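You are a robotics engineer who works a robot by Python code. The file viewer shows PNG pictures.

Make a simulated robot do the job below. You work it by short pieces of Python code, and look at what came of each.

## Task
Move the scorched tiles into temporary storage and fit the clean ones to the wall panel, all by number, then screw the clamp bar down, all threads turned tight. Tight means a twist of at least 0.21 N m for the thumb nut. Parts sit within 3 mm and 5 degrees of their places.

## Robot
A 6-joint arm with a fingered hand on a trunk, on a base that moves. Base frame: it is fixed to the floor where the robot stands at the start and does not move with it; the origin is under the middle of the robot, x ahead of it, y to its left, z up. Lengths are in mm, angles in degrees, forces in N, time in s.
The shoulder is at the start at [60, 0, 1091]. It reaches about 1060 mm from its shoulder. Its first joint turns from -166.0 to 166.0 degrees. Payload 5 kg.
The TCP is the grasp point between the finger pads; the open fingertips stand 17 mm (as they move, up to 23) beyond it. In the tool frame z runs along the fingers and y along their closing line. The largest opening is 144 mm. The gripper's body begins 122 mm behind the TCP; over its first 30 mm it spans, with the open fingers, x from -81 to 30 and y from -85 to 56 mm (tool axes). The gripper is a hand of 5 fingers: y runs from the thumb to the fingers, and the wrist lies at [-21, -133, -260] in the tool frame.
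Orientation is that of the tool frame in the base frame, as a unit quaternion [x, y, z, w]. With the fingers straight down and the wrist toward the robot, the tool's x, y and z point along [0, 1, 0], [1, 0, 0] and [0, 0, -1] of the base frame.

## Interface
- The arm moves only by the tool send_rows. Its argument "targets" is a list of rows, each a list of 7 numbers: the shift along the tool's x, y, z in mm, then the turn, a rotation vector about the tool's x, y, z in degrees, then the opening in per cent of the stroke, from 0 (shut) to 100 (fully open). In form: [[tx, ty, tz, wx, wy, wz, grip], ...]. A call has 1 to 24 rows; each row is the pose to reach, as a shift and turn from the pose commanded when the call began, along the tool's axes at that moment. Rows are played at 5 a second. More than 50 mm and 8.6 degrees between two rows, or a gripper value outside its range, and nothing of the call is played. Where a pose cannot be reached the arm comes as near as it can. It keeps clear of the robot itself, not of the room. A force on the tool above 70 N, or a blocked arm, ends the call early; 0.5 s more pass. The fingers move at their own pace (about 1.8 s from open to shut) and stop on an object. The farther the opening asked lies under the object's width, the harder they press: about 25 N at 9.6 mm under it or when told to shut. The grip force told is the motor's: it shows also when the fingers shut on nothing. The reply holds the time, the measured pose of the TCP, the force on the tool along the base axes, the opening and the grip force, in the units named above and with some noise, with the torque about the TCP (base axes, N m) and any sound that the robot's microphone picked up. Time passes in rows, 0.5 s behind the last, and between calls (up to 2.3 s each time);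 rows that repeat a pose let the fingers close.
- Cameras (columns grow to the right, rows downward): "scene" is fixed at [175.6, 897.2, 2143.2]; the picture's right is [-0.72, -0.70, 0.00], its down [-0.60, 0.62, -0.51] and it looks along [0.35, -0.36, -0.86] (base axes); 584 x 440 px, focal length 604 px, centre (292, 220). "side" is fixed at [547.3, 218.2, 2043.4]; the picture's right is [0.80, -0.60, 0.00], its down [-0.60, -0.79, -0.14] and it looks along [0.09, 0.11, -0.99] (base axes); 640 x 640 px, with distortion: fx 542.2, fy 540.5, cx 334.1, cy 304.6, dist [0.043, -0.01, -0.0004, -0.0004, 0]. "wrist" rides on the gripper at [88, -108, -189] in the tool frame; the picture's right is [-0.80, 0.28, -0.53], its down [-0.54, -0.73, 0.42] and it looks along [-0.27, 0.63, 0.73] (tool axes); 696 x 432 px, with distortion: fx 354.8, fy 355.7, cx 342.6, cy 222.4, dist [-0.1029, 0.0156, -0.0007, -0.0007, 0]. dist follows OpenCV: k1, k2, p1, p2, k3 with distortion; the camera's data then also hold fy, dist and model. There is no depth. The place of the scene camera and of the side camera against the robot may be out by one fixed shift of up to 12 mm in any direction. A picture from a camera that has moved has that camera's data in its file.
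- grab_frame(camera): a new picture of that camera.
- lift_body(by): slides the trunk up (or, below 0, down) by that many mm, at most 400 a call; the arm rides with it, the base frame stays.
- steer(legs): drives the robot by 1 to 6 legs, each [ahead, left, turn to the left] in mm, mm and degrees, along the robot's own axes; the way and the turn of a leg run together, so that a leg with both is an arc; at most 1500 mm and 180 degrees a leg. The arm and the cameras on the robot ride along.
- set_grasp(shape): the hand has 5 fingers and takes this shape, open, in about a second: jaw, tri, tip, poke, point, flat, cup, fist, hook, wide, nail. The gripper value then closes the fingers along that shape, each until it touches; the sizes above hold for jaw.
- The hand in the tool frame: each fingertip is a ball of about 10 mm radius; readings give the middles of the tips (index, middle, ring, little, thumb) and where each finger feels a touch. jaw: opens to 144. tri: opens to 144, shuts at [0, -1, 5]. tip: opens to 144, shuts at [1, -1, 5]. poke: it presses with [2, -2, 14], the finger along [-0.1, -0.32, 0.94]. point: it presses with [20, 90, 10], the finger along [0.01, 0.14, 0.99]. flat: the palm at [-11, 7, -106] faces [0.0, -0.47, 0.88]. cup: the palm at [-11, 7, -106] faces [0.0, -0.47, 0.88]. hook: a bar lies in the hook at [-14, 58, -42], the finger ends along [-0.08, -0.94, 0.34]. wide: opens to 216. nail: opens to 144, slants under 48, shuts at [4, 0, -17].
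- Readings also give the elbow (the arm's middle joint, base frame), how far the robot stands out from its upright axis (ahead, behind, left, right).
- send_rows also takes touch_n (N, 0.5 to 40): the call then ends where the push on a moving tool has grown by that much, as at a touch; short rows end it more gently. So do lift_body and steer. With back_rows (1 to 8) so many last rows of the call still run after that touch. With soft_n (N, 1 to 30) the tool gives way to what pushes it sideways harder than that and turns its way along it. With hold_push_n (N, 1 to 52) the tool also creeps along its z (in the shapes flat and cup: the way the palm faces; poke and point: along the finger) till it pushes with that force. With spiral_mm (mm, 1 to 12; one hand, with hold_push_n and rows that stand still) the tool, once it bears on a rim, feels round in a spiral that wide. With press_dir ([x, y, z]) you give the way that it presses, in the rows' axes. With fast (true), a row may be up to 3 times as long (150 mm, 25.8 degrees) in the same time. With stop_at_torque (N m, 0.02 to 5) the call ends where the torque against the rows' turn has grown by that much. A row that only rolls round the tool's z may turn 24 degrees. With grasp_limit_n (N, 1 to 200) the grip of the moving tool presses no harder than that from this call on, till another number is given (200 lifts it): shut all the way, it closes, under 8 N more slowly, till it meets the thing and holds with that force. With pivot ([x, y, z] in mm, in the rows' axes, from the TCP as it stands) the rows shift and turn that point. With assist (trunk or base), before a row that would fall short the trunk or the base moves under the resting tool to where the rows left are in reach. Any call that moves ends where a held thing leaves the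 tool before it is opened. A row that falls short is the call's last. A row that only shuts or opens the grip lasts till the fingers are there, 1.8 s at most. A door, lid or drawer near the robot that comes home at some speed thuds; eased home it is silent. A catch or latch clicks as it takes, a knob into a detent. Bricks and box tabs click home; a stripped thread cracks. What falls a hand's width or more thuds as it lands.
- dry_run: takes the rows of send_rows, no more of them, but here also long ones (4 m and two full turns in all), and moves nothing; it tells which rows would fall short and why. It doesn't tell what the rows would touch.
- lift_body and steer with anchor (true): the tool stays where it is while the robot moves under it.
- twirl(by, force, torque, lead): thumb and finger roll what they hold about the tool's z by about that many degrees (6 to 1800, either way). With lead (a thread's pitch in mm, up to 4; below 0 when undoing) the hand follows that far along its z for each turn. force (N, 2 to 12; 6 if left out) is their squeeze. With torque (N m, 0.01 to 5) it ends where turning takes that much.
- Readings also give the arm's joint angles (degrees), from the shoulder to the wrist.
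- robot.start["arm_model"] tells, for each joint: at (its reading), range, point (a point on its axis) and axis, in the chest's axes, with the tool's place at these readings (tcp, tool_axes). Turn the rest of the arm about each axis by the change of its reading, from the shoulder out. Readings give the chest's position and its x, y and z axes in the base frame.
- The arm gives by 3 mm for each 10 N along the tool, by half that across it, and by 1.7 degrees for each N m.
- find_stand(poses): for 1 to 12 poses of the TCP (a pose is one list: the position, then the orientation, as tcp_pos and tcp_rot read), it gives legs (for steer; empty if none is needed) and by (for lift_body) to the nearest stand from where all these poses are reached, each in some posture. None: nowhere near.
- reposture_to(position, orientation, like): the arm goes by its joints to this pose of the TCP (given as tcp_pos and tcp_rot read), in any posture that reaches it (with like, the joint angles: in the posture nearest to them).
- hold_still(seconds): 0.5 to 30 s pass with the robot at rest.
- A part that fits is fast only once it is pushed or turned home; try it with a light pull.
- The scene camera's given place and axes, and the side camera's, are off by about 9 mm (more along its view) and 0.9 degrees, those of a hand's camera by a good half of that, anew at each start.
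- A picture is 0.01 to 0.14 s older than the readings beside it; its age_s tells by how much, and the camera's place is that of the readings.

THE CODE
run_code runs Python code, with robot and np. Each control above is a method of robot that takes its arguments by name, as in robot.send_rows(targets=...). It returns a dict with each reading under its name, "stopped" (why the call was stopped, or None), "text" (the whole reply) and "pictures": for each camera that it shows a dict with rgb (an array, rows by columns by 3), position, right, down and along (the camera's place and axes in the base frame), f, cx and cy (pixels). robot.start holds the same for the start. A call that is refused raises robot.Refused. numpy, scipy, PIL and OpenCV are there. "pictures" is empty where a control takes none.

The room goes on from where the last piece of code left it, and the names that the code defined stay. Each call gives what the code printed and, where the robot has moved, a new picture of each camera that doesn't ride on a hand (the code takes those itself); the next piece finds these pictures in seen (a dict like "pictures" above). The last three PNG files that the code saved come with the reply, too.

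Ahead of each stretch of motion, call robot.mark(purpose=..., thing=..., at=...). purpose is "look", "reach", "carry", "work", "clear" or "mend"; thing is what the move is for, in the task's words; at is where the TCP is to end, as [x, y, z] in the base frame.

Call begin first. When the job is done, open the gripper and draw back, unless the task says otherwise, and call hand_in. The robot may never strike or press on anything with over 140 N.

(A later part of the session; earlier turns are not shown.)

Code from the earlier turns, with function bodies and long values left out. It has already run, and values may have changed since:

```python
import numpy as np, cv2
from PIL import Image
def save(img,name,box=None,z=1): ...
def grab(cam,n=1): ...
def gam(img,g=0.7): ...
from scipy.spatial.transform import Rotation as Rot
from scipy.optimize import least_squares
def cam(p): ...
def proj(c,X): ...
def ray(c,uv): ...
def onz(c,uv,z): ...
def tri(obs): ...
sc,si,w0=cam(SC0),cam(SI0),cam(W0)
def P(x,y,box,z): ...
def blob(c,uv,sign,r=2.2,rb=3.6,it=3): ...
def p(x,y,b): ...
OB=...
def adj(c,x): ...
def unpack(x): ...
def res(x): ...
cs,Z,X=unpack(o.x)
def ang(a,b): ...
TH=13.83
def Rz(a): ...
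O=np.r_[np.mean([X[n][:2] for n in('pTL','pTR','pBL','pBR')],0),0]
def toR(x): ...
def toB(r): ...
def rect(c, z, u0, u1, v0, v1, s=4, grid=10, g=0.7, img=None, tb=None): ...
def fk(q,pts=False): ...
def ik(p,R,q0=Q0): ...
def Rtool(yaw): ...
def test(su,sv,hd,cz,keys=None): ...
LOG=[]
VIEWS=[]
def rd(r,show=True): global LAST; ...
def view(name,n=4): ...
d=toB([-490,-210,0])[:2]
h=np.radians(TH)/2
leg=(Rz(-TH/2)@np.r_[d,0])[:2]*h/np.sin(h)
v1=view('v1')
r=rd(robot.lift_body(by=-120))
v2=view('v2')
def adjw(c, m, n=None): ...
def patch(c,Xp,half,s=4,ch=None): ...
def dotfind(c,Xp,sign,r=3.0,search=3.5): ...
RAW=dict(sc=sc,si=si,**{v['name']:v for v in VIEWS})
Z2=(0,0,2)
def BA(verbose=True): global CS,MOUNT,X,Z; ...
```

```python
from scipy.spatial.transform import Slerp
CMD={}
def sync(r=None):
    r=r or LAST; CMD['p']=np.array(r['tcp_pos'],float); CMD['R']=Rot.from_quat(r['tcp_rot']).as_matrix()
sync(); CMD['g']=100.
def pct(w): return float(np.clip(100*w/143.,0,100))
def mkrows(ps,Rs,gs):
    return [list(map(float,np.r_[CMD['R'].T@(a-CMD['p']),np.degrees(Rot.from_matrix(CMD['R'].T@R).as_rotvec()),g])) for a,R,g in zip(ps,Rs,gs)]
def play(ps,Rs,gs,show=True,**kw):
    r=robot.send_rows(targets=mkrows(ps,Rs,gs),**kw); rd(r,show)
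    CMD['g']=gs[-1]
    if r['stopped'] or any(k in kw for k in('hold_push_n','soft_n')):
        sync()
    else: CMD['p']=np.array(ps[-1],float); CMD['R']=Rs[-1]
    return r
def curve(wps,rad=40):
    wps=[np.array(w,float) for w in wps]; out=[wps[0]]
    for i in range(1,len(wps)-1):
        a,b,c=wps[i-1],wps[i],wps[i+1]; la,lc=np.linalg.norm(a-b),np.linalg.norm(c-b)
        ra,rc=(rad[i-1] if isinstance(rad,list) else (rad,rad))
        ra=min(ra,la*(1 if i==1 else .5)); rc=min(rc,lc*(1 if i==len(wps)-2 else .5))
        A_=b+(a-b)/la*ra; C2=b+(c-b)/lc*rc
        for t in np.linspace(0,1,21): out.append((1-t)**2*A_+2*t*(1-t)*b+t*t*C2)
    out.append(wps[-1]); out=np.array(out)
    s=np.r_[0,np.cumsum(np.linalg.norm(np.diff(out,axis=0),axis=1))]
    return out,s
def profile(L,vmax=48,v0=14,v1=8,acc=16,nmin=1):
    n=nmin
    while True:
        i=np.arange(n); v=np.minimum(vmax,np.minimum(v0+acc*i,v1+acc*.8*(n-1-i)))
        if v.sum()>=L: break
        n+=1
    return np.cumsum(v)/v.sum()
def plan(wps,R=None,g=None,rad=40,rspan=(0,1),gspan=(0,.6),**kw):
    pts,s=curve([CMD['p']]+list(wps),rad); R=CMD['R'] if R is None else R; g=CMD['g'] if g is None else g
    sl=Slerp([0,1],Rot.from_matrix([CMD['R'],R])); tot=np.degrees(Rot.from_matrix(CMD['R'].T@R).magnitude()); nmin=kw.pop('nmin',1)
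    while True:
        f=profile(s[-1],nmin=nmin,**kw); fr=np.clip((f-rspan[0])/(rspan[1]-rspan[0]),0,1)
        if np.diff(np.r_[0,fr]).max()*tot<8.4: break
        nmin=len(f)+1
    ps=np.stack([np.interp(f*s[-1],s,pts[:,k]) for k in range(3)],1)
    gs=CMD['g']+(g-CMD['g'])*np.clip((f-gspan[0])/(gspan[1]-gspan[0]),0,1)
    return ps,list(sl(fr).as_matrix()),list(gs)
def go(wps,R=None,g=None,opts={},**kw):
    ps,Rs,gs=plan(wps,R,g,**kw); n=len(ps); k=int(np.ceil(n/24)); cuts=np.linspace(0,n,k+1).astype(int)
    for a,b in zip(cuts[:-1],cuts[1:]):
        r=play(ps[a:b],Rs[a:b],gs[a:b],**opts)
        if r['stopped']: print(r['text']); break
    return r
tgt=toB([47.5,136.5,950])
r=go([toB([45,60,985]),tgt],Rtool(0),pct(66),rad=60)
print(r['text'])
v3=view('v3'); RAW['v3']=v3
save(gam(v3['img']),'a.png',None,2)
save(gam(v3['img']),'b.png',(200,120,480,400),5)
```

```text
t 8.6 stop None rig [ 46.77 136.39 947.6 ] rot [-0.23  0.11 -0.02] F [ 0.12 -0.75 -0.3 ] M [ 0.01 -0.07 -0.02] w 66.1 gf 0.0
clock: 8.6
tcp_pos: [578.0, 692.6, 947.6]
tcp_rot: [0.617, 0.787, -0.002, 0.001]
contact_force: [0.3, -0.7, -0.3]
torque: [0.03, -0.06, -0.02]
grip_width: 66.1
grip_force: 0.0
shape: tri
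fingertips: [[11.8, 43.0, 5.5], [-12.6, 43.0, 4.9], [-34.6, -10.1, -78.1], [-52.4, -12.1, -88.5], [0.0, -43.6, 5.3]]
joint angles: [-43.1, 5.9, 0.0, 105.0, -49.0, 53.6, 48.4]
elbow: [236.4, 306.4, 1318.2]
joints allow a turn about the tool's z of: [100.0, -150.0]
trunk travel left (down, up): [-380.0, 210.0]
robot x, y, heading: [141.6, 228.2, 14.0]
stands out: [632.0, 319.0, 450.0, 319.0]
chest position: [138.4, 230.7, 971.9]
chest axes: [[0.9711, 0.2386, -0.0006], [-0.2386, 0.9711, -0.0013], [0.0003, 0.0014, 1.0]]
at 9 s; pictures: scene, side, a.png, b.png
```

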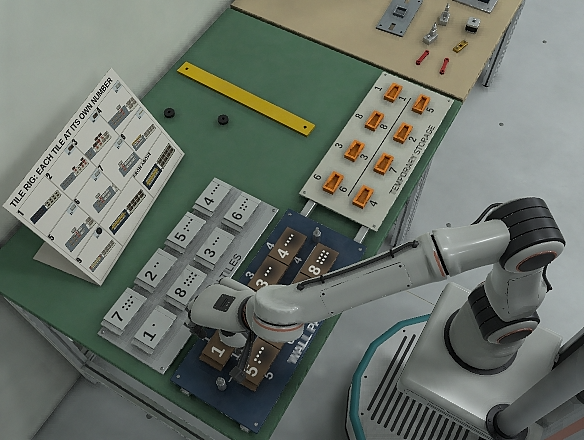

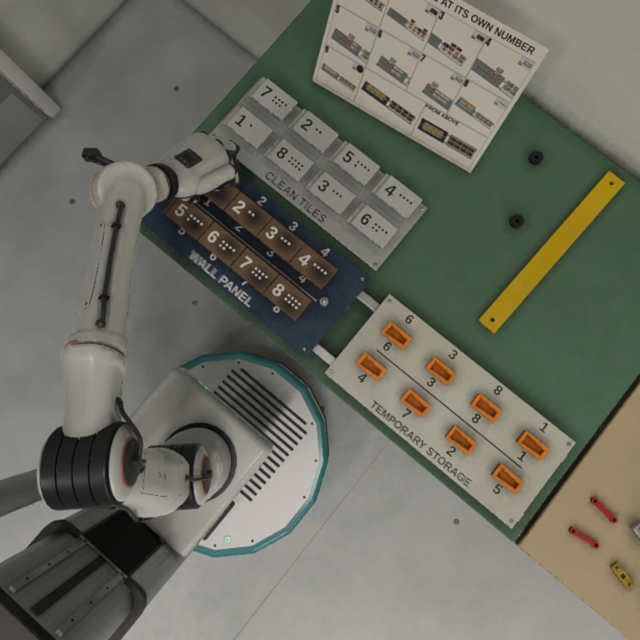

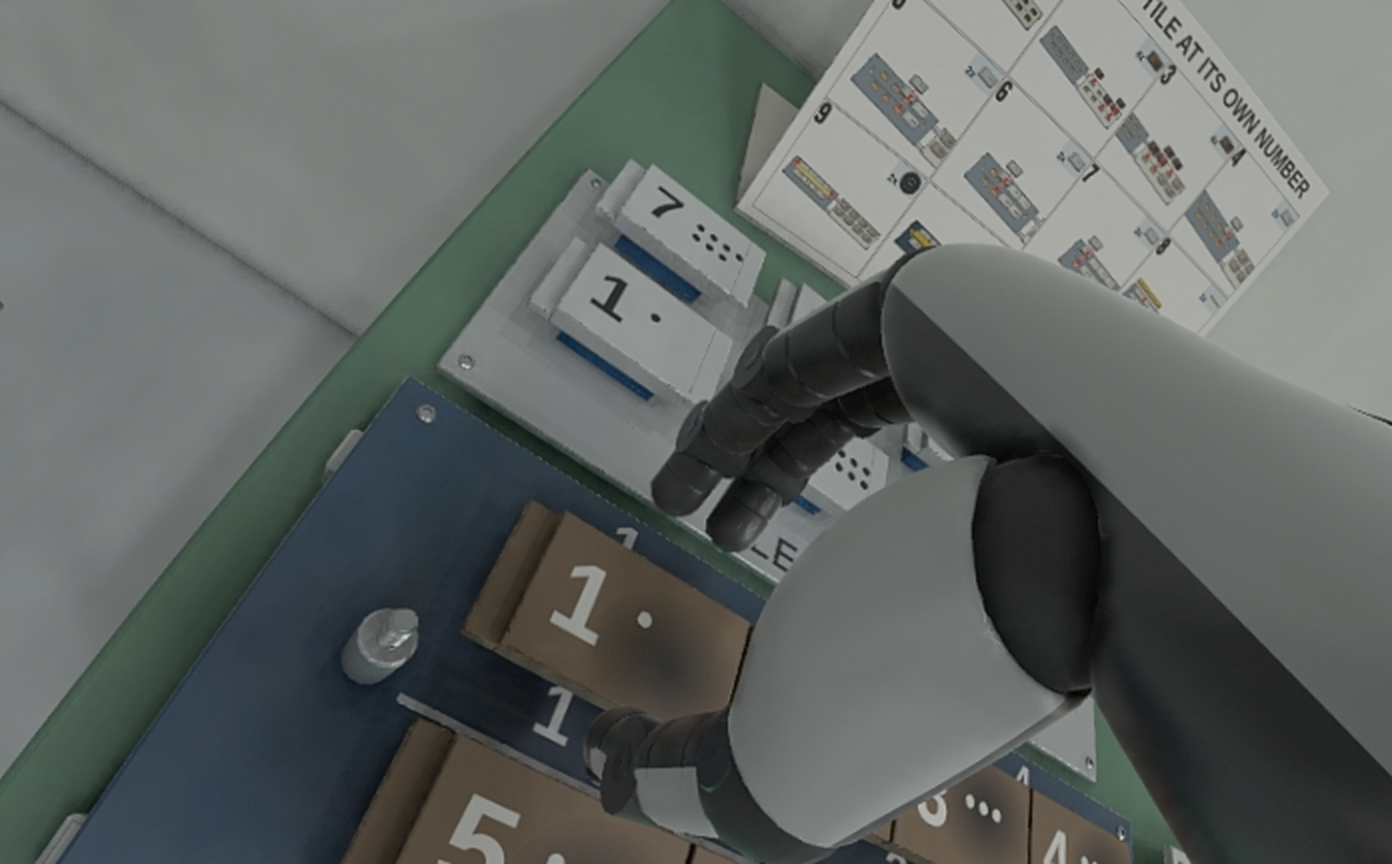

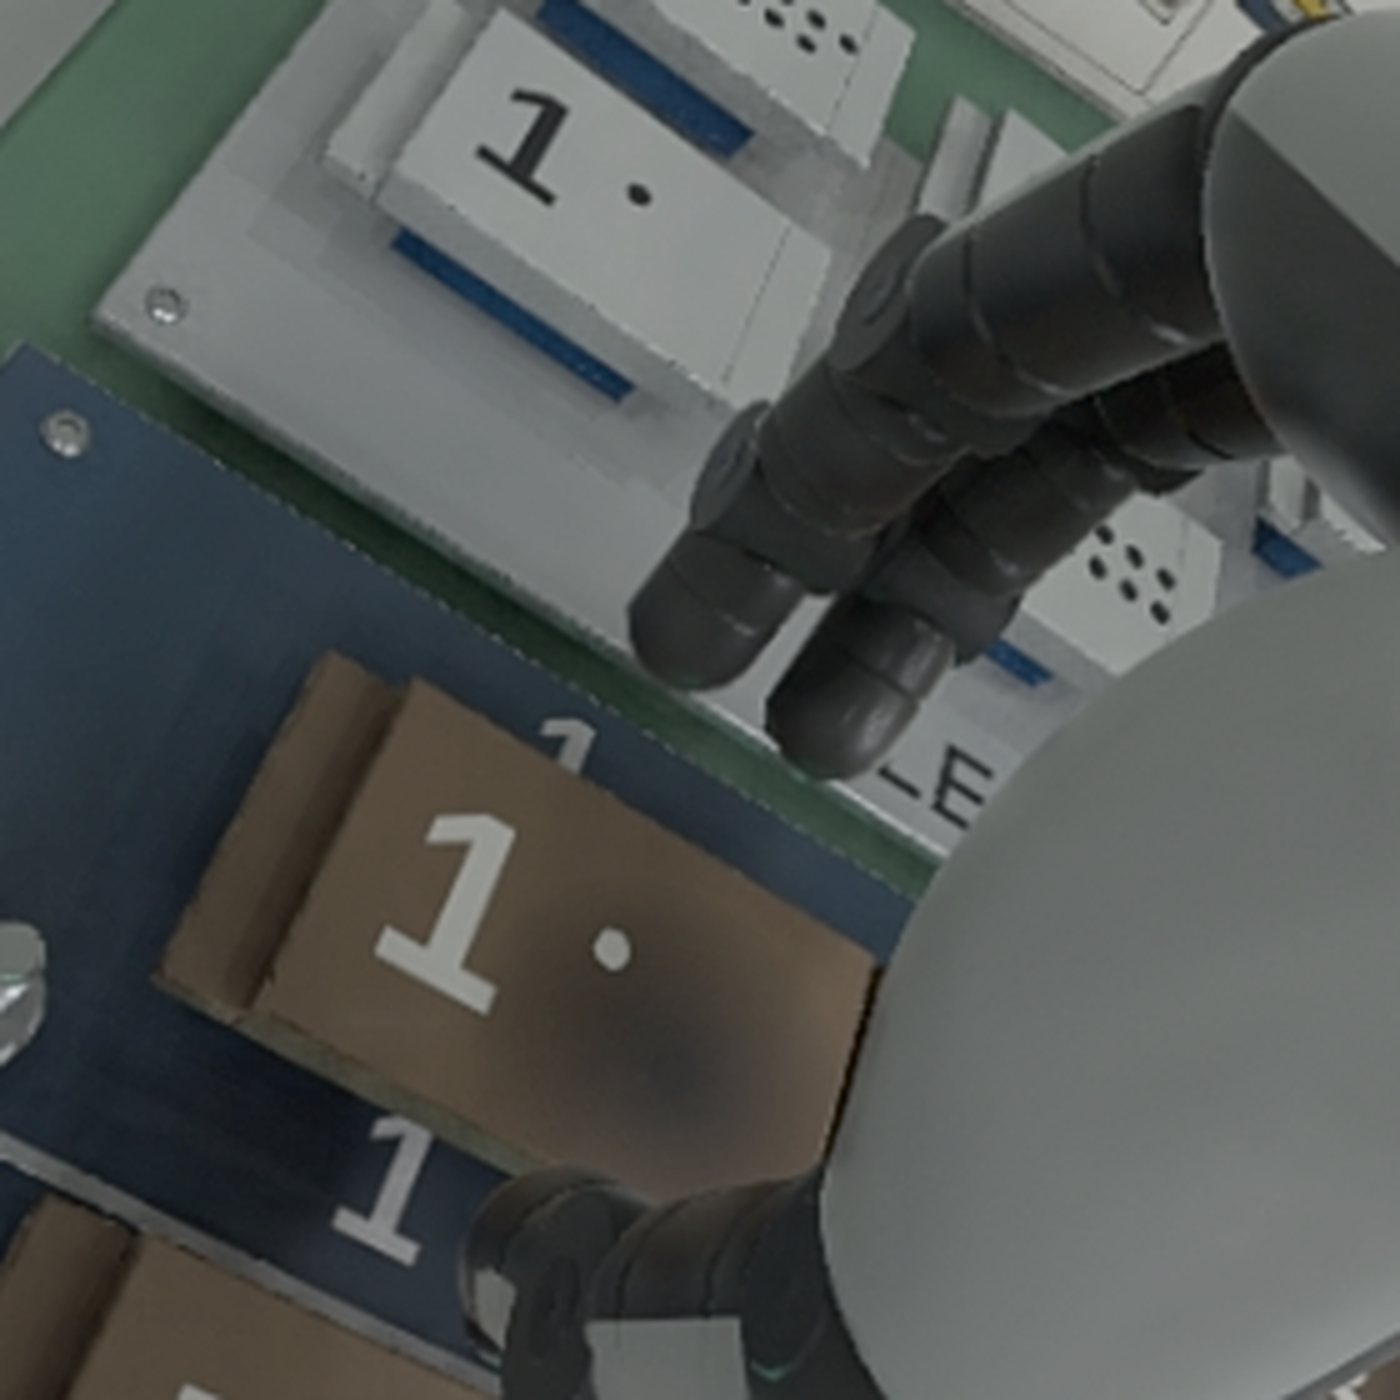

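```python
for n,a in [('pTL',(426,413)),('cBL',(465,362)),('t1',(645,619)),('c1',(655,317)),('c7d',(739,257)),('t3a',(968,803)),('t3c',(996,817)),('cBR',(1089,763)),('pTR',(1122,833))]:
    OB[n][1]['v3']=p(*a,Z2)
# refine all dots by the same rule in every view
def refine_dots():
    for n,(g,ob) in OB.items():
        if g in('tile','ctile'):
            for k in ob:
                if k in('sc','si'): continue
                c=CS.get(k) or adjw(RAW[k],MOUNT)
                q=dotfind(c,onz(c,ob[k],Z[g]),1 if g=='tile' else -1)
                if q is not None and np.linalg.norm(q-ob[k])<1.2: ob[k]=q
                else: print('skip',n,k)
refine_dots(); BA()
for n in ['t1','t4d','t5d','c7d','c4d','pTL','sTL','sTR','sBR']: print(n,toR(X[n]))
def tipsB(l): return np.array(l['tcp_pos'])+np.array(l['fingertips'])@Rot.from_quat(l['tcp_rot']).as_matrix().T
def over(c,l,box,z,name,r=10):
    im=cv2.resize(gam(c['img'],.55)[box[1]:box[3],box[0]:box[2]],None,fx=z,fy=z,interpolation=cv2.INTER_CUBIC)
    for t in tipsB(l)[[0,1,4]]:
        d=t-c['C']; e1=np.cross(d,[0,0,1]); e1/=np.linalg.norm(e1); e2=np.cross(d,e1); e2/=np.linalg.norm(e2)
        a=np.linspace(0,6.283,40)[:,None]; q=(proj(c,t+r*(np.cos(a)*e1+np.sin(a)*e2))-box[:2])*z
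        for x in q: cv2.circle(im,tuple(np.int32(x)),1,(255,0,0),-1)
    Image.fromarray(im).save(name)
over(CS['v3'],v3['last'],(270,200,410,400),6,'a.png')
over(CS['v2'],v2['last'],(320,160,420,260),8,'b.png')
```

```text
skip t3a v3
skip c4d v1
mount [ 0.21 -2.12  0.92  0.36  0.27 -0.05] sd [2.86 2.84 3.06 0.12 0.09 0.08]
{'bar': np.float64(862.3), 'cplate': np.float64(859.1), 'ctile': np.float64(892.8), 'nut': np.float64(869.2), 'pl0': np.float64(879.9), 'plate': np.float64(879.6), 'tile': np.float64(912.7)}
sc [-12.7    5.93  10.48  -0.35  -0.55  -0.02] 37 rms 0.12
si [ -7.9   -3.91 -13.18  -0.31   0.22   0.32] 38 rms 0.15
w0 [-0.05 -0.03  0.12 -0.02 -0.02  0.08] 12 rms 0.15
v1 [ 0.07  0.12 -0.11  0.1  -0.02  0.03] 17 rms 0.16
v2 [ 0.03 -0.13 -0.15 -0.06 -0.   -0.07] 15 rms 0.16
v3 [-0.05  0.02  0.16  0.01  0.06 -0.04] 9 rms 0.28
t1 [ 52.43 132.81 912.71]
t4d [  52.84 -165.09  912.71]
t5d [-32.68 104.42 912.71]
c7d [291.89 147.01 892.83]
c4d [ 292.7  -206.25  892.83]
pTL [ 97.45 238.96 879.63]
sTL [  98.28 -304.66  879.63]
sTR [  99.95 -773.9   879.63]
sBR [ -95.79 -774.34  879.63]
at 9 s; pictures: a.png, b.png
```

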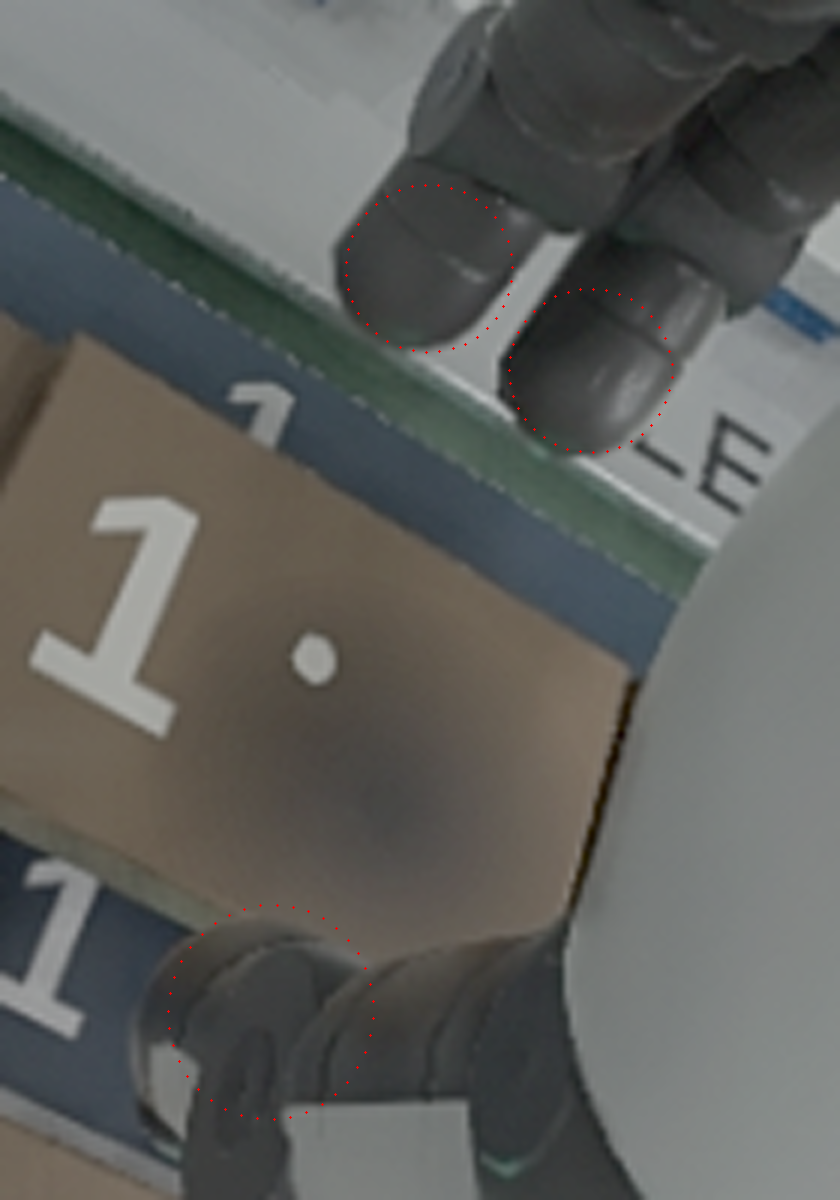

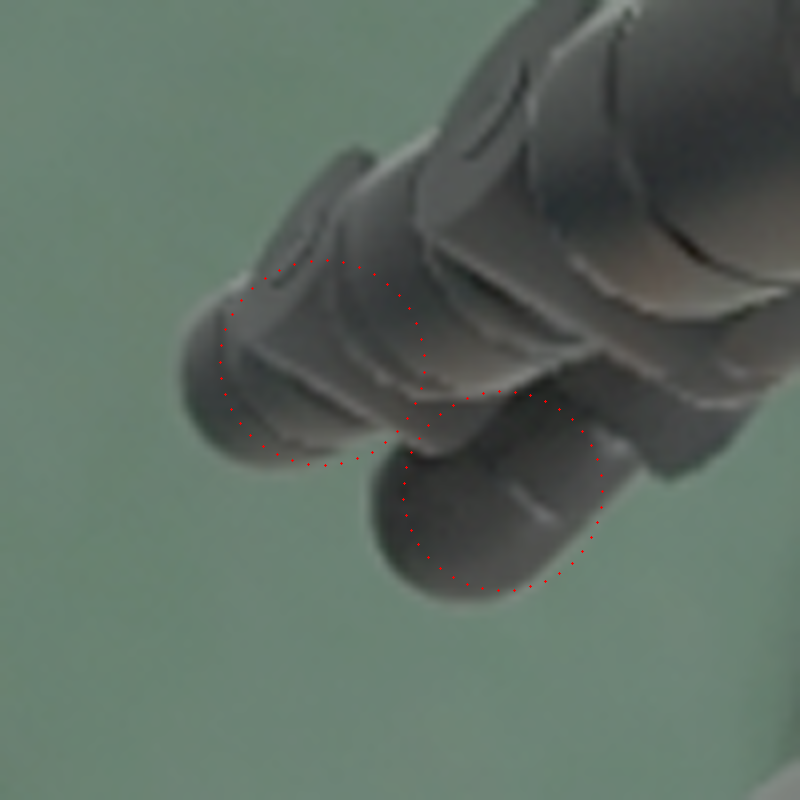

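```python
def reframe():
    global O,TH
    a=[ang('pTL','sTR')[0],ang('pBL','sBR')[0],ang('pTL','sTL')[0],ang('t1','t4d')[0]]; print(a)
    TH=float(np.mean(a[:2])); O=np.r_[np.mean([X[n][:2] for n in('pTL','pTR','pBL','pBR')],0),0]; print(TH,O)
reframe()
for n in OB: print(n,toR(X[n]),end=' | ')
def rectv(c,u,v0,v1,z0,z1,s=8,g=.6):
    vs=v1-(np.arange(int((v1-v0)*s))+.5)/s; zs=z1-(np.arange(int((z1-z0)*s))+.5)/s
    V,ZZ=np.meshgrid(vs,zs); m=(proj(c,toB(np.stack([np.full_like(V,u),V,ZZ],-1)))-.5).astype(np.float32)
    im=gam(cv2.remap(c['img'],m[...,0],m[...,1],cv2.INTER_CUBIC),g).copy()
    for v in np.arange(np.ceil(v0/10)*10,v1,10):
        x=int((v1-v)*s); cv2.line(im,(x,0),(x,10),(255,0,0),1); cv2.putText(im,str(int(v)),(x-12,24),0,.45,(255,0,0),1)
    for z in np.arange(np.ceil(z0/5)*5,z1,5):
        y=int((z1-z)*s); cv2.line(im,(0,y),(10,y),(255,0,0),1); cv2.putText(im,str(int(z)),(12,y+4),0,.45,(255,0,0),1)
    return im
save(np.vstack([rectv(CS['v3'],202-27.3,115,245,855,905,10),rectv(CS['v3'],47.3-27.3,75,205,880,925,10),rectv(CS['v2'],47.3-27.3,-200,-70,880,925,10)]),'a.png')
save(rect(CS['v3'],912.7,-30,100,70,240,8),'b.png')
save(np.hstack([rectv(CS['v3'],4.8,180,230,875,950,12),rectv(CS['v2'],4.8,-230,-180,875,950,12)]),'c.png')
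```

```text
[np.float64(13.971095123533635), np.float64(13.97625178206638), np.float64(13.917843950184285), np.float64(13.90902186357338)]
13.973673452800007 [564.18 552.98   0.  ]
pTL [ 98.06 234.59 879.63] | pBL [-97.77 234.61 879.63] | pBR [ -97.94 -234.6   879.63] | pTR [  97.64 -234.6   879.63] | sTL [  97.53 -309.02  879.63] | sBL [ -97.46 -309.78  879.63] | sBR [ -97.72 -778.21  879.63] | sTR [  98.02 -778.27  879.63] | lineL [  -2.34 -354.58  879.89] | lineR [  -2.31 -733.82  879.89] | cBL [144.76 234.76 859.14] | cBR [ 144.65 -234.74  859.14] | cTR [ 310.01 -235.35  859.14] | bar1 [ 208.64 -507.03  862.27] | bar2 [ 617.71 -524.57  862.27] | nut1 [ 415.89 -414.98  869.19] | nut2 [ 560.36 -358.56  869.19] | t1 [ 52.78 128.55 912.71] | t2a [ 52.37  39.08 912.71] | t2b [ 52.58  29.44 912.71] | t3a [ 52.36 -50.9  912.71] | t3c [ 52.59 -69.92 912.71] | t4a [  52.51 -140.84  912.71] | t4d [  52.44 -169.34  912.71] | t5d [-32.41 100.39 912.71] | t6d [-32.28  10.53 912.71] | t7d [-32.42 -79.36 912.71] | t5e [-42.41 128.8  912.71] | c1 [207.37 170.66 892.83] | c2a [292.38  52.72 892.83] | c2b [292.2   43.18 892.83] | c3a [207.24 -64.97 892.83] | c3c [207.35 -83.93 892.83] | c4a [ 292.19 -182.7   892.83] | c4d [ 292.19 -211.1   892.83] | c5d [292.21 -93.51 892.83] | c7d [292.27 142.16 892.83] | c6d [ 207.21 -211.29  892.83] |
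at 9 s; pictures: a.png, b.png, c.png
```

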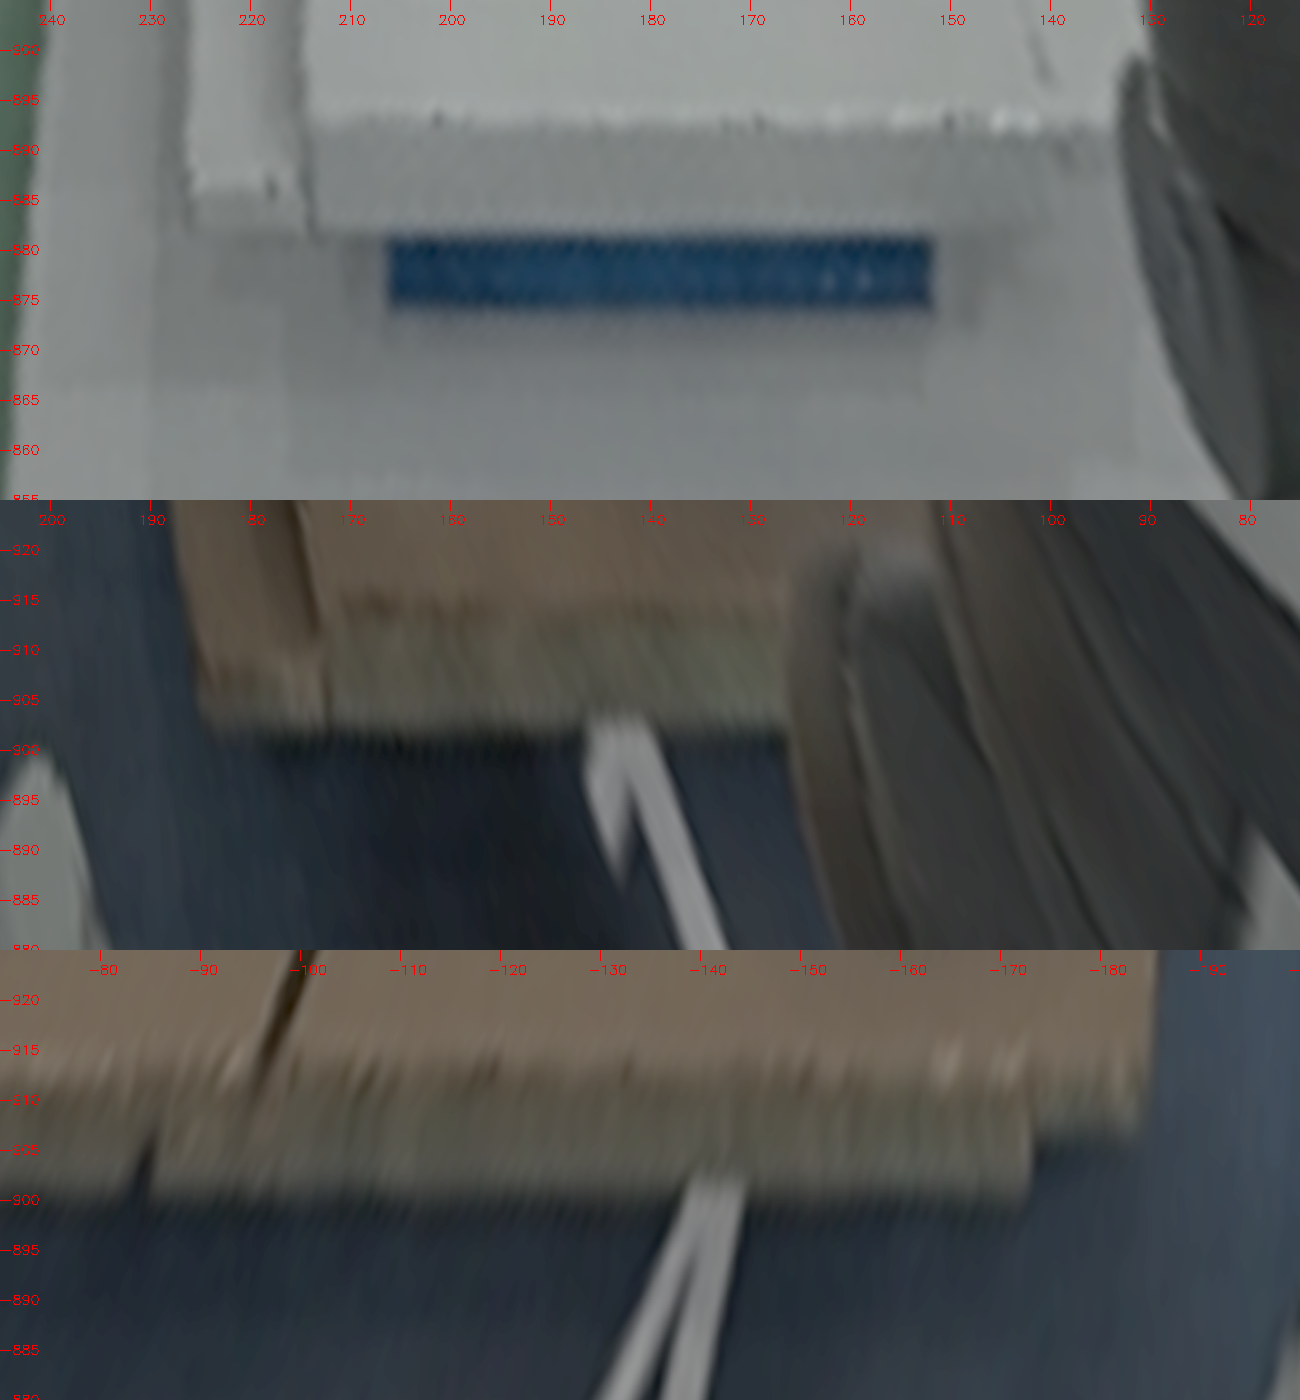

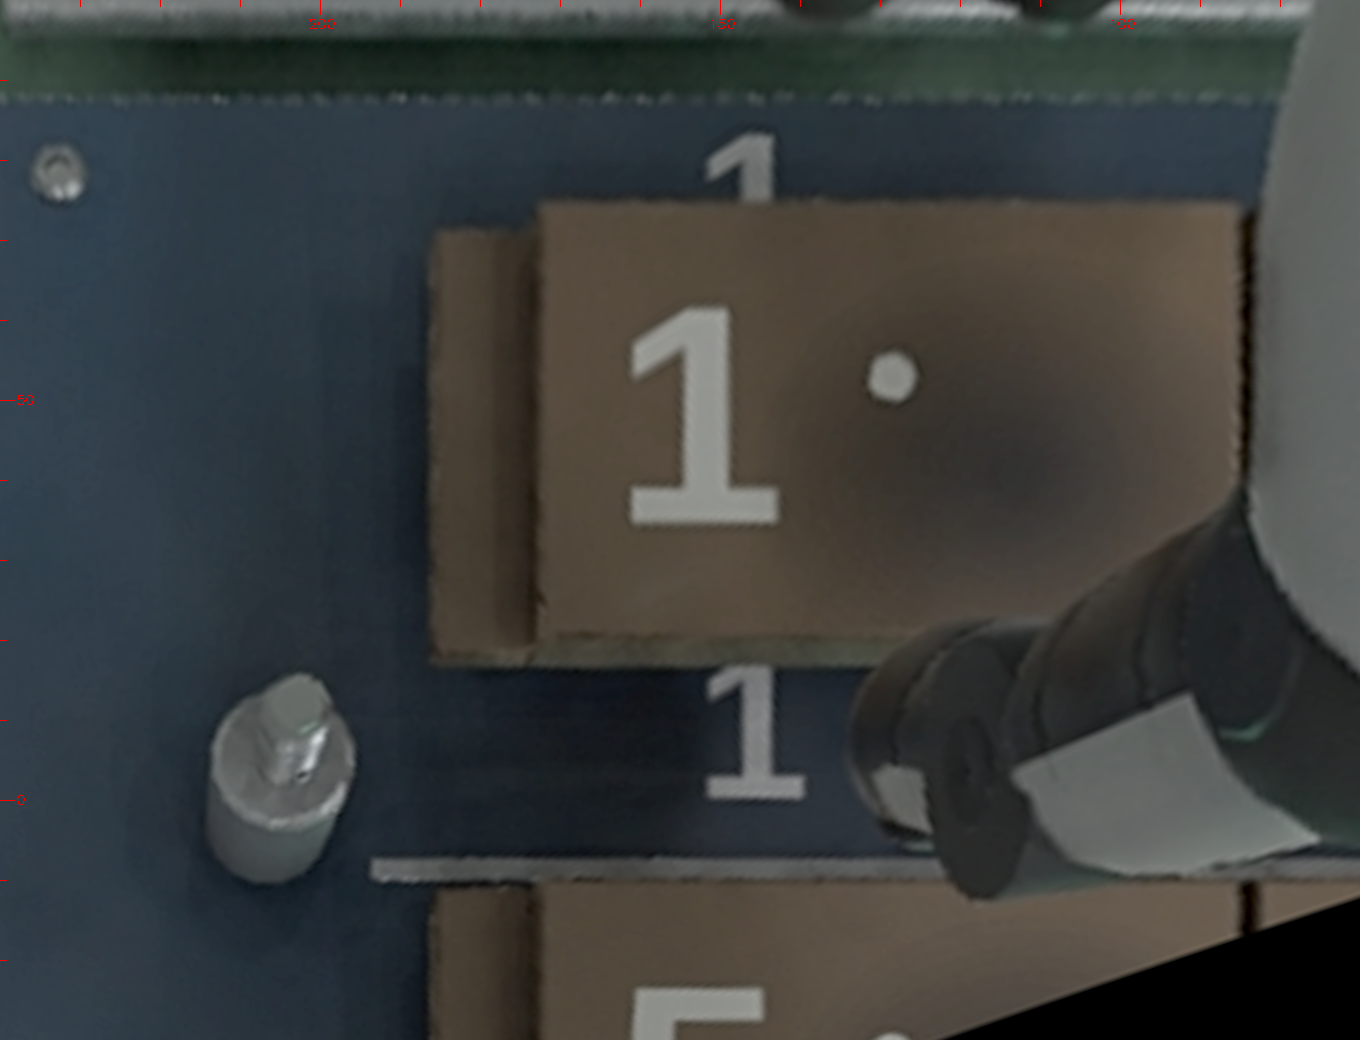

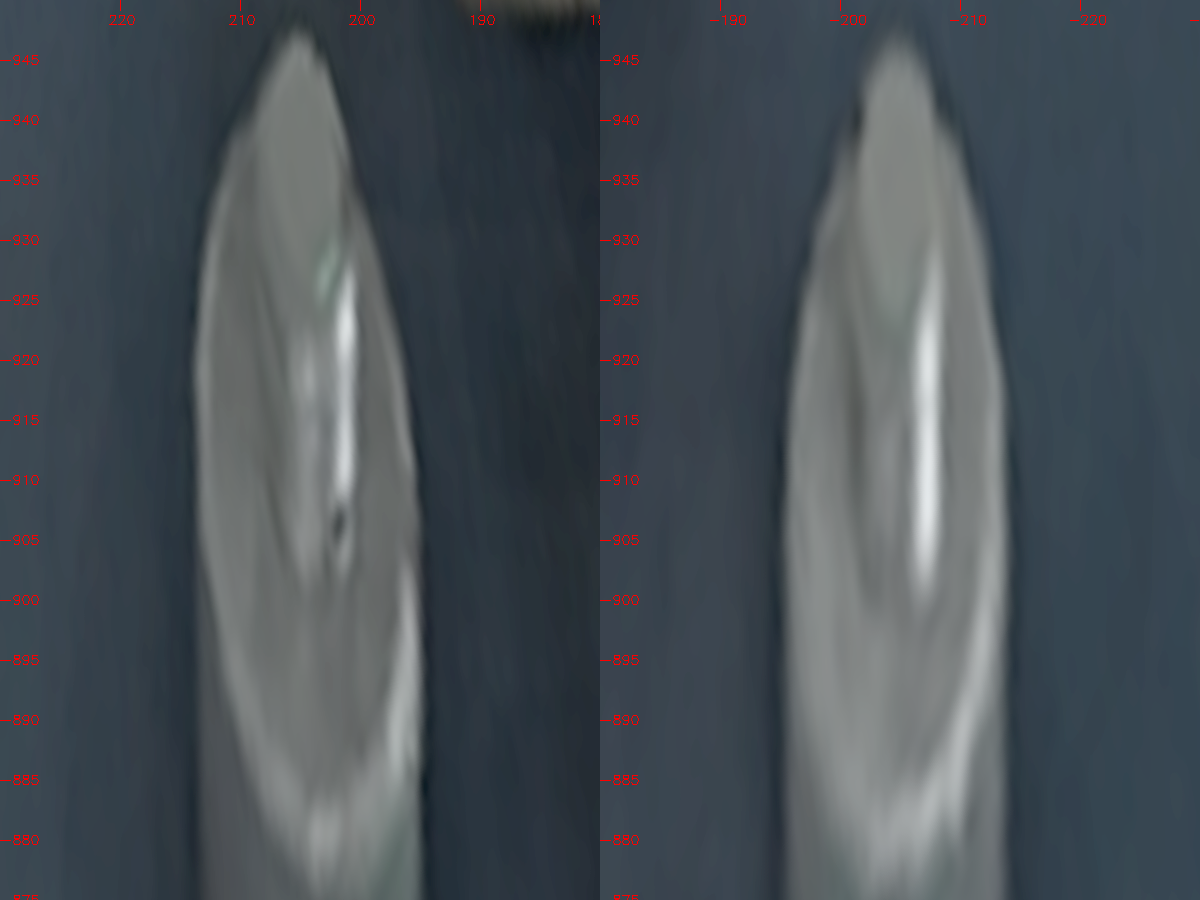

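```python
sync()
r=go([toB([47.8,134,912.3])],Rtool(0),opts=dict(touch_n=5),vmax=10,v0=8,v1=5)
if not r['stopped']:
    r=play([CMD['p']]*2,[CMD['R']]*2,[pct(42)]*2)
print(r['text'])
v4=view('v4'); save(gam(v4['img']),'a.png',(200,120,480,400),4)
```

```text
t 10.5 stop None rig [ 50.28 133.63 913.3 ] rot [-0.14  0.18 -0.17] F [ 3.52 -0.36  2.1 ] M [ 0.01  0.1  -0.01] w 65.0 gf 0.0
t 12.0 stop None rig [ 49.24 132.76 913.1 ] rot [-0.09 -0.07 -0.33] F [ 2.18 -0.34 -0.2 ] M [-0.03 -0.05  0.01] w 53.4 gf 25.1
clock: 12.0
tcp_pos: [579.9, 693.7, 913.1]
tcp_rot: [0.618, 0.786, 0.0, 0.001]
contact_force: [2.2, 0.2, -0.2]
mean force: [2.18, 0.57, 0.5]
torque: [-0.02, -0.06, 0.01]
grip_width: 53.4
grip_force: 25.1
shape: tri
fingertips: [[12.8, 36.5, 4.9], [-12.4, 38.0, 5.1], [-35.1, -9.5, -91.2], [-52.0, -8.4, -98.1], [1.8, -33.5, 3.3]]
touch: [[14.1, 30.2, 4.1], [-12.4, 30.4, 5.3], -, -, [1.1, -25.2, 4.3]]
joint angles: [-43.3, 7.9, 0.0, 107.8, -50.9, 49.2, 54.2]
elbow: [244.7, 315.2, 1316.3]
joints allow a turn about the tool's z of: [110.0, -20.0]
trunk travel left (down, up): [-380.0, 210.0]
robot x, y, heading: [141.6, 228.2, 14.0]
stands out: [629.0, 319.0, 453.0, 319.0]
chest position: [138.5, 230.8, 971.9]
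chest axes: [[0.9711, 0.2386, -0.0008], [-0.2386, 0.9711, -0.0013], [0.0005, 0.0014, 1.0]]
at 12 s; pictures: scene, side, a.png
```

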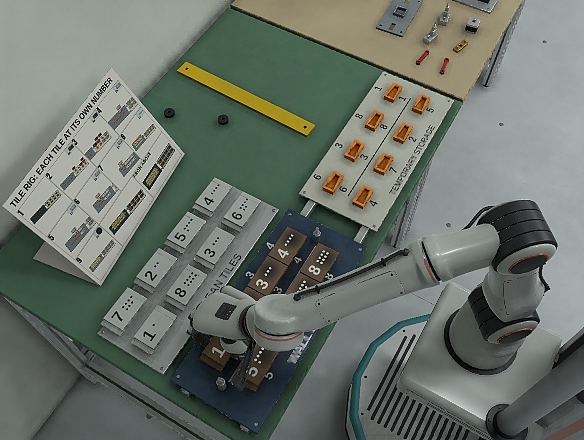

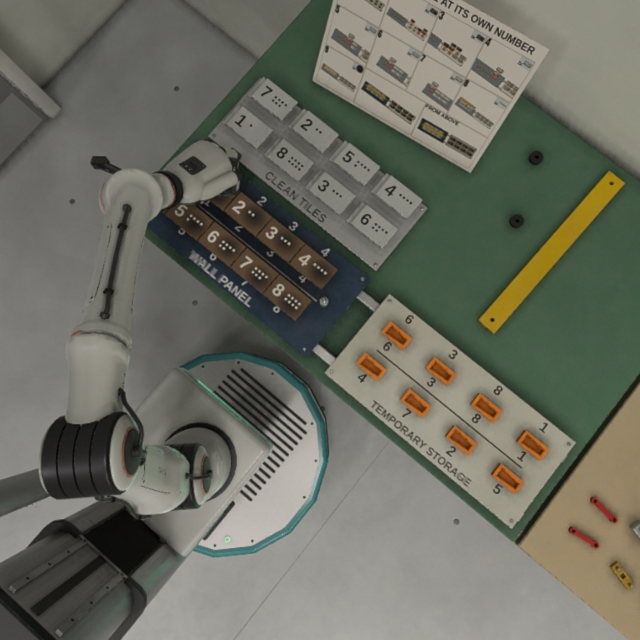

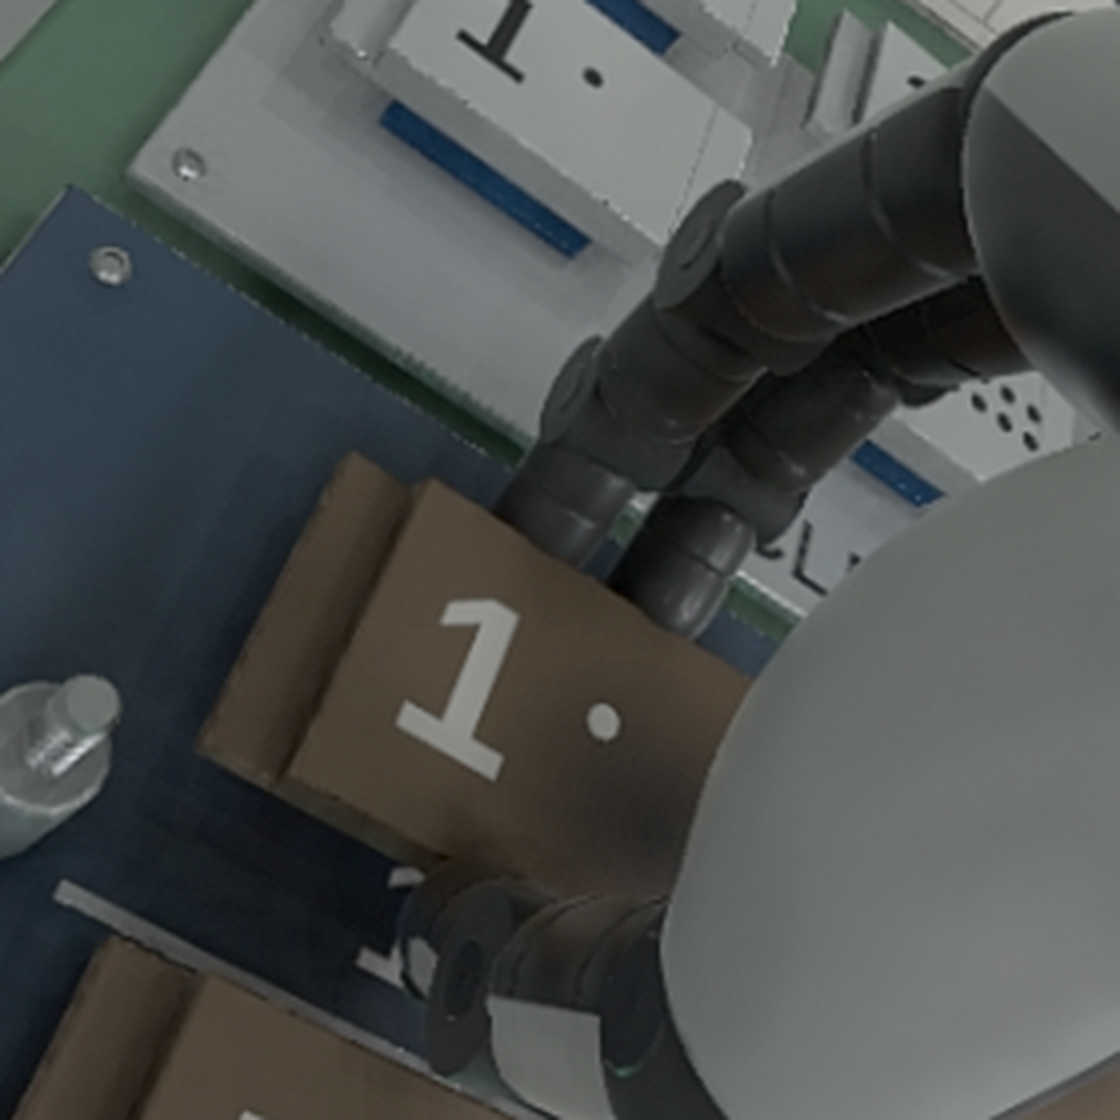

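```python
import inspect
MP=np.array([2.5,-2.6,5.2]); 
def BA(verbose=True):
    global X,Z,CS,MOUNT
    names=list(OB); groups=sorted({v[0] for v in OB.values()}); ck=list(RAW); nc=len(ck)
    idx={k:[i for i,n in enumerate(names) if k in OB[n][1]] for k in ck}
    uv={k:np.array([OB[names[i]][1][k] for i in idx[k]]).reshape(-1,2) for k in ck}
    sg={k:np.array([(.25 if OB[names[i]][0] in('tile','ctile','bar') else .45) for i in idx[k]]) for k in ck}
    gi=np.array([groups.index(OB[n][0]) for n in names])
    def un(x):
        m=x[:6]; e=x[6:6+6*nc].reshape(nc,6); z=x[6+6*nc:6+6*nc+len(groups)]; xy=x[6+6*nc+len(groups):].reshape(-1,2)
        return m,e,z,np.c_[xy,z[gi]],{k:(adj(RAW[k],e[i]) if k in('sc','si') else adjw(RAW[k],m,e[i])) for i,k in enumerate(ck)}
    def f(x):
        m,e,z,XX,c=un(x); r=[(m[:3]-MP)/.3,m[3:]/.35]
        for i,k in enumerate(ck):
            r.append(e[i]/(np.array([10,10,10,.6,.6,.6]) if k in('sc','si') else np.array([.4,.4,.4,.1,.1,.1])))
            if idx[k]:
                d=((proj(c[k],XX[idx[k]])-uv[k])/sg[k][:,None]).ravel(); r.append(np.sign(d)*np.sqrt(8*(np.sqrt(1+d*d/4)-1)))
        return np.concatenate(r)
    x0=np.r_[MP,np.zeros(3+6*nc),[Z[g] for g in groups],np.array([X[n][:2] for n in names]).ravel()]
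    o=least_squares(f,x0,x_scale='jac',max_nfev=30); m,e,z,XX,CS=un(o.x); MOUNT=m
    X=dict(zip(names,XX)); Z=dict(zip(groups,z))
    if verbose:
        print('mount',m); print({g:round(float(v),1) for g,v in Z.items()})
        for i,k in enumerate(ck): print(k,e[i],len(idx[k]),'rms',np.sqrt(np.mean((proj(CS[k],XX[idx[k]])-uv[k])**2)).round(2) if idx[k] else '')
K4=(200,120,4); RAW['v4']=v4
for n,a in [('pTL',(111,266)),('cBL',(188,163)),('c1',(593,76))]: OB[n][1]['v4']=p(*a,K4)
BA(); print('t1 in old frame',toR(X['t1'])); reframe(); print(toR(LAST['tcp_pos']))
def tool(c,Xp,l=None):
    l=l or c['last']; return (Xp-np.array(l['tcp_pos']))@Rot.from_quat(l['tcp_rot']).as_matrix()
c=CS['v4']; d=onz(c,dotfind(c,onz(c,p(603,721,K4),Z['tile']),1),Z['tile']); print('dot now',toR(d),'in tool',tool(c,d))
over(c,v4['last'],(270,200,410,400),6,'a.png')
robot.mark(purpose='carry',thing='scorched tile 1',at=toB([47.5,-722,910]).tolist())
sync()
r=go([CMD['p']+[0,0,32]],Rtool(0),vmax=12,v0=4,acc=4,v1=10,opts=dict(touch_n=15)); print(r['text'])
v5=view('v5'); save(gam(v5['img']),'b.png',(200,120,480,400),4)
```

```text
mount [ 2.49 -2.61  5.2   0.38  0.28 -0.09]
{'bar': 860.1, 'cplate': 857.0, 'ctile': 890.9, 'nut': 867.1, 'pl0': 877.5, 'plate': 877.4, 'tile': 910.8}
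sc [-9.07  4.5  10.07 -0.32 -0.57 -0.05] 37 rms 0.12
si [ -4.55  -5.71 -13.98  -0.31   0.18   0.28] 38 rms 0.15
w0 [-0.07 -0.09  0.11 -0.04 -0.    0.07] 12 rms 0.16
v1 [ 0.11  0.14 -0.16  0.09 -0.04  0.04] 17 rms 0.17
v2 [ 0.05 -0.12 -0.16 -0.06 -0.01 -0.07] 15 rms 0.16
v3 [-0.13 -0.13  0.09 -0.05  0.08 -0.03] 9 rms 0.3
v4 [ 0.03  0.18  0.12  0.09 -0.   -0.02] 3 rms 0.15
t1 in old frame [ 56.77 126.11 910.75]
[np.float64(13.944227342798614), np.float64(13.935076038877481), np.float64(13.904555579261011), np.float64(13.885555758267957)]
13.939651690838048 [568.58 551.54   0.  ]
[ 45.24 135.25 913.1 ]
dot now [ 51.26 128.38 910.75] in tool [-6.83  6.06  2.37]
t 13.7 stop None rig [ 44.46 137.09 945.2 ] rot [-0.07  0.09  0.28] F [ 0.85 -0.31 -0.7 ] M [ 0.02 -0.01  0.01] w 53.3 gf 25.5
clock: 13.7
tcp_pos: [578.7, 695.3, 945.2]
tcp_rot: [0.614, 0.789, -0.001, 0.0]
contact_force: [0.9, -0.1, -0.7]
torque: [0.02, -0.01, 0.01]
grip_width: 53.3
grip_force: 25.5
shape: tri
fingertips: [[12.8, 36.5, 4.9], [-12.4, 38.0, 5.1], [-34.3, -7.2, -93.1], [-52.2, -7.2, -99.6], [1.8, -33.5, 3.3]]
touch: [[13.1, 29.3, 5.1], [-11.8, 30.3, 4.5], -, -, [0.4, -25.1, 3.0]]
joint angles: [-43.3, 6.1, 0.0, 105.2, -49.1, 53.0, 48.7]
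elbow: [237.9, 306.6, 1319.2]
joints allow a turn about the tool's z of: [100.0, -30.0]
trunk travel left (down, up): [-380.0, 210.0]
robot x, y, heading: [141.6, 228.2, 14.0]
stands out: [628.0, 319.0, 452.0, 319.0]
chest position: [138.4, 230.7, 971.9]
chest axes: [[0.9711, 0.2386, -0.0006], [-0.2386, 0.9711, -0.0013], [0.0003, 0.0014, 1.0]]
at 14 s; pictures: scene, side, a.png, b.png
```

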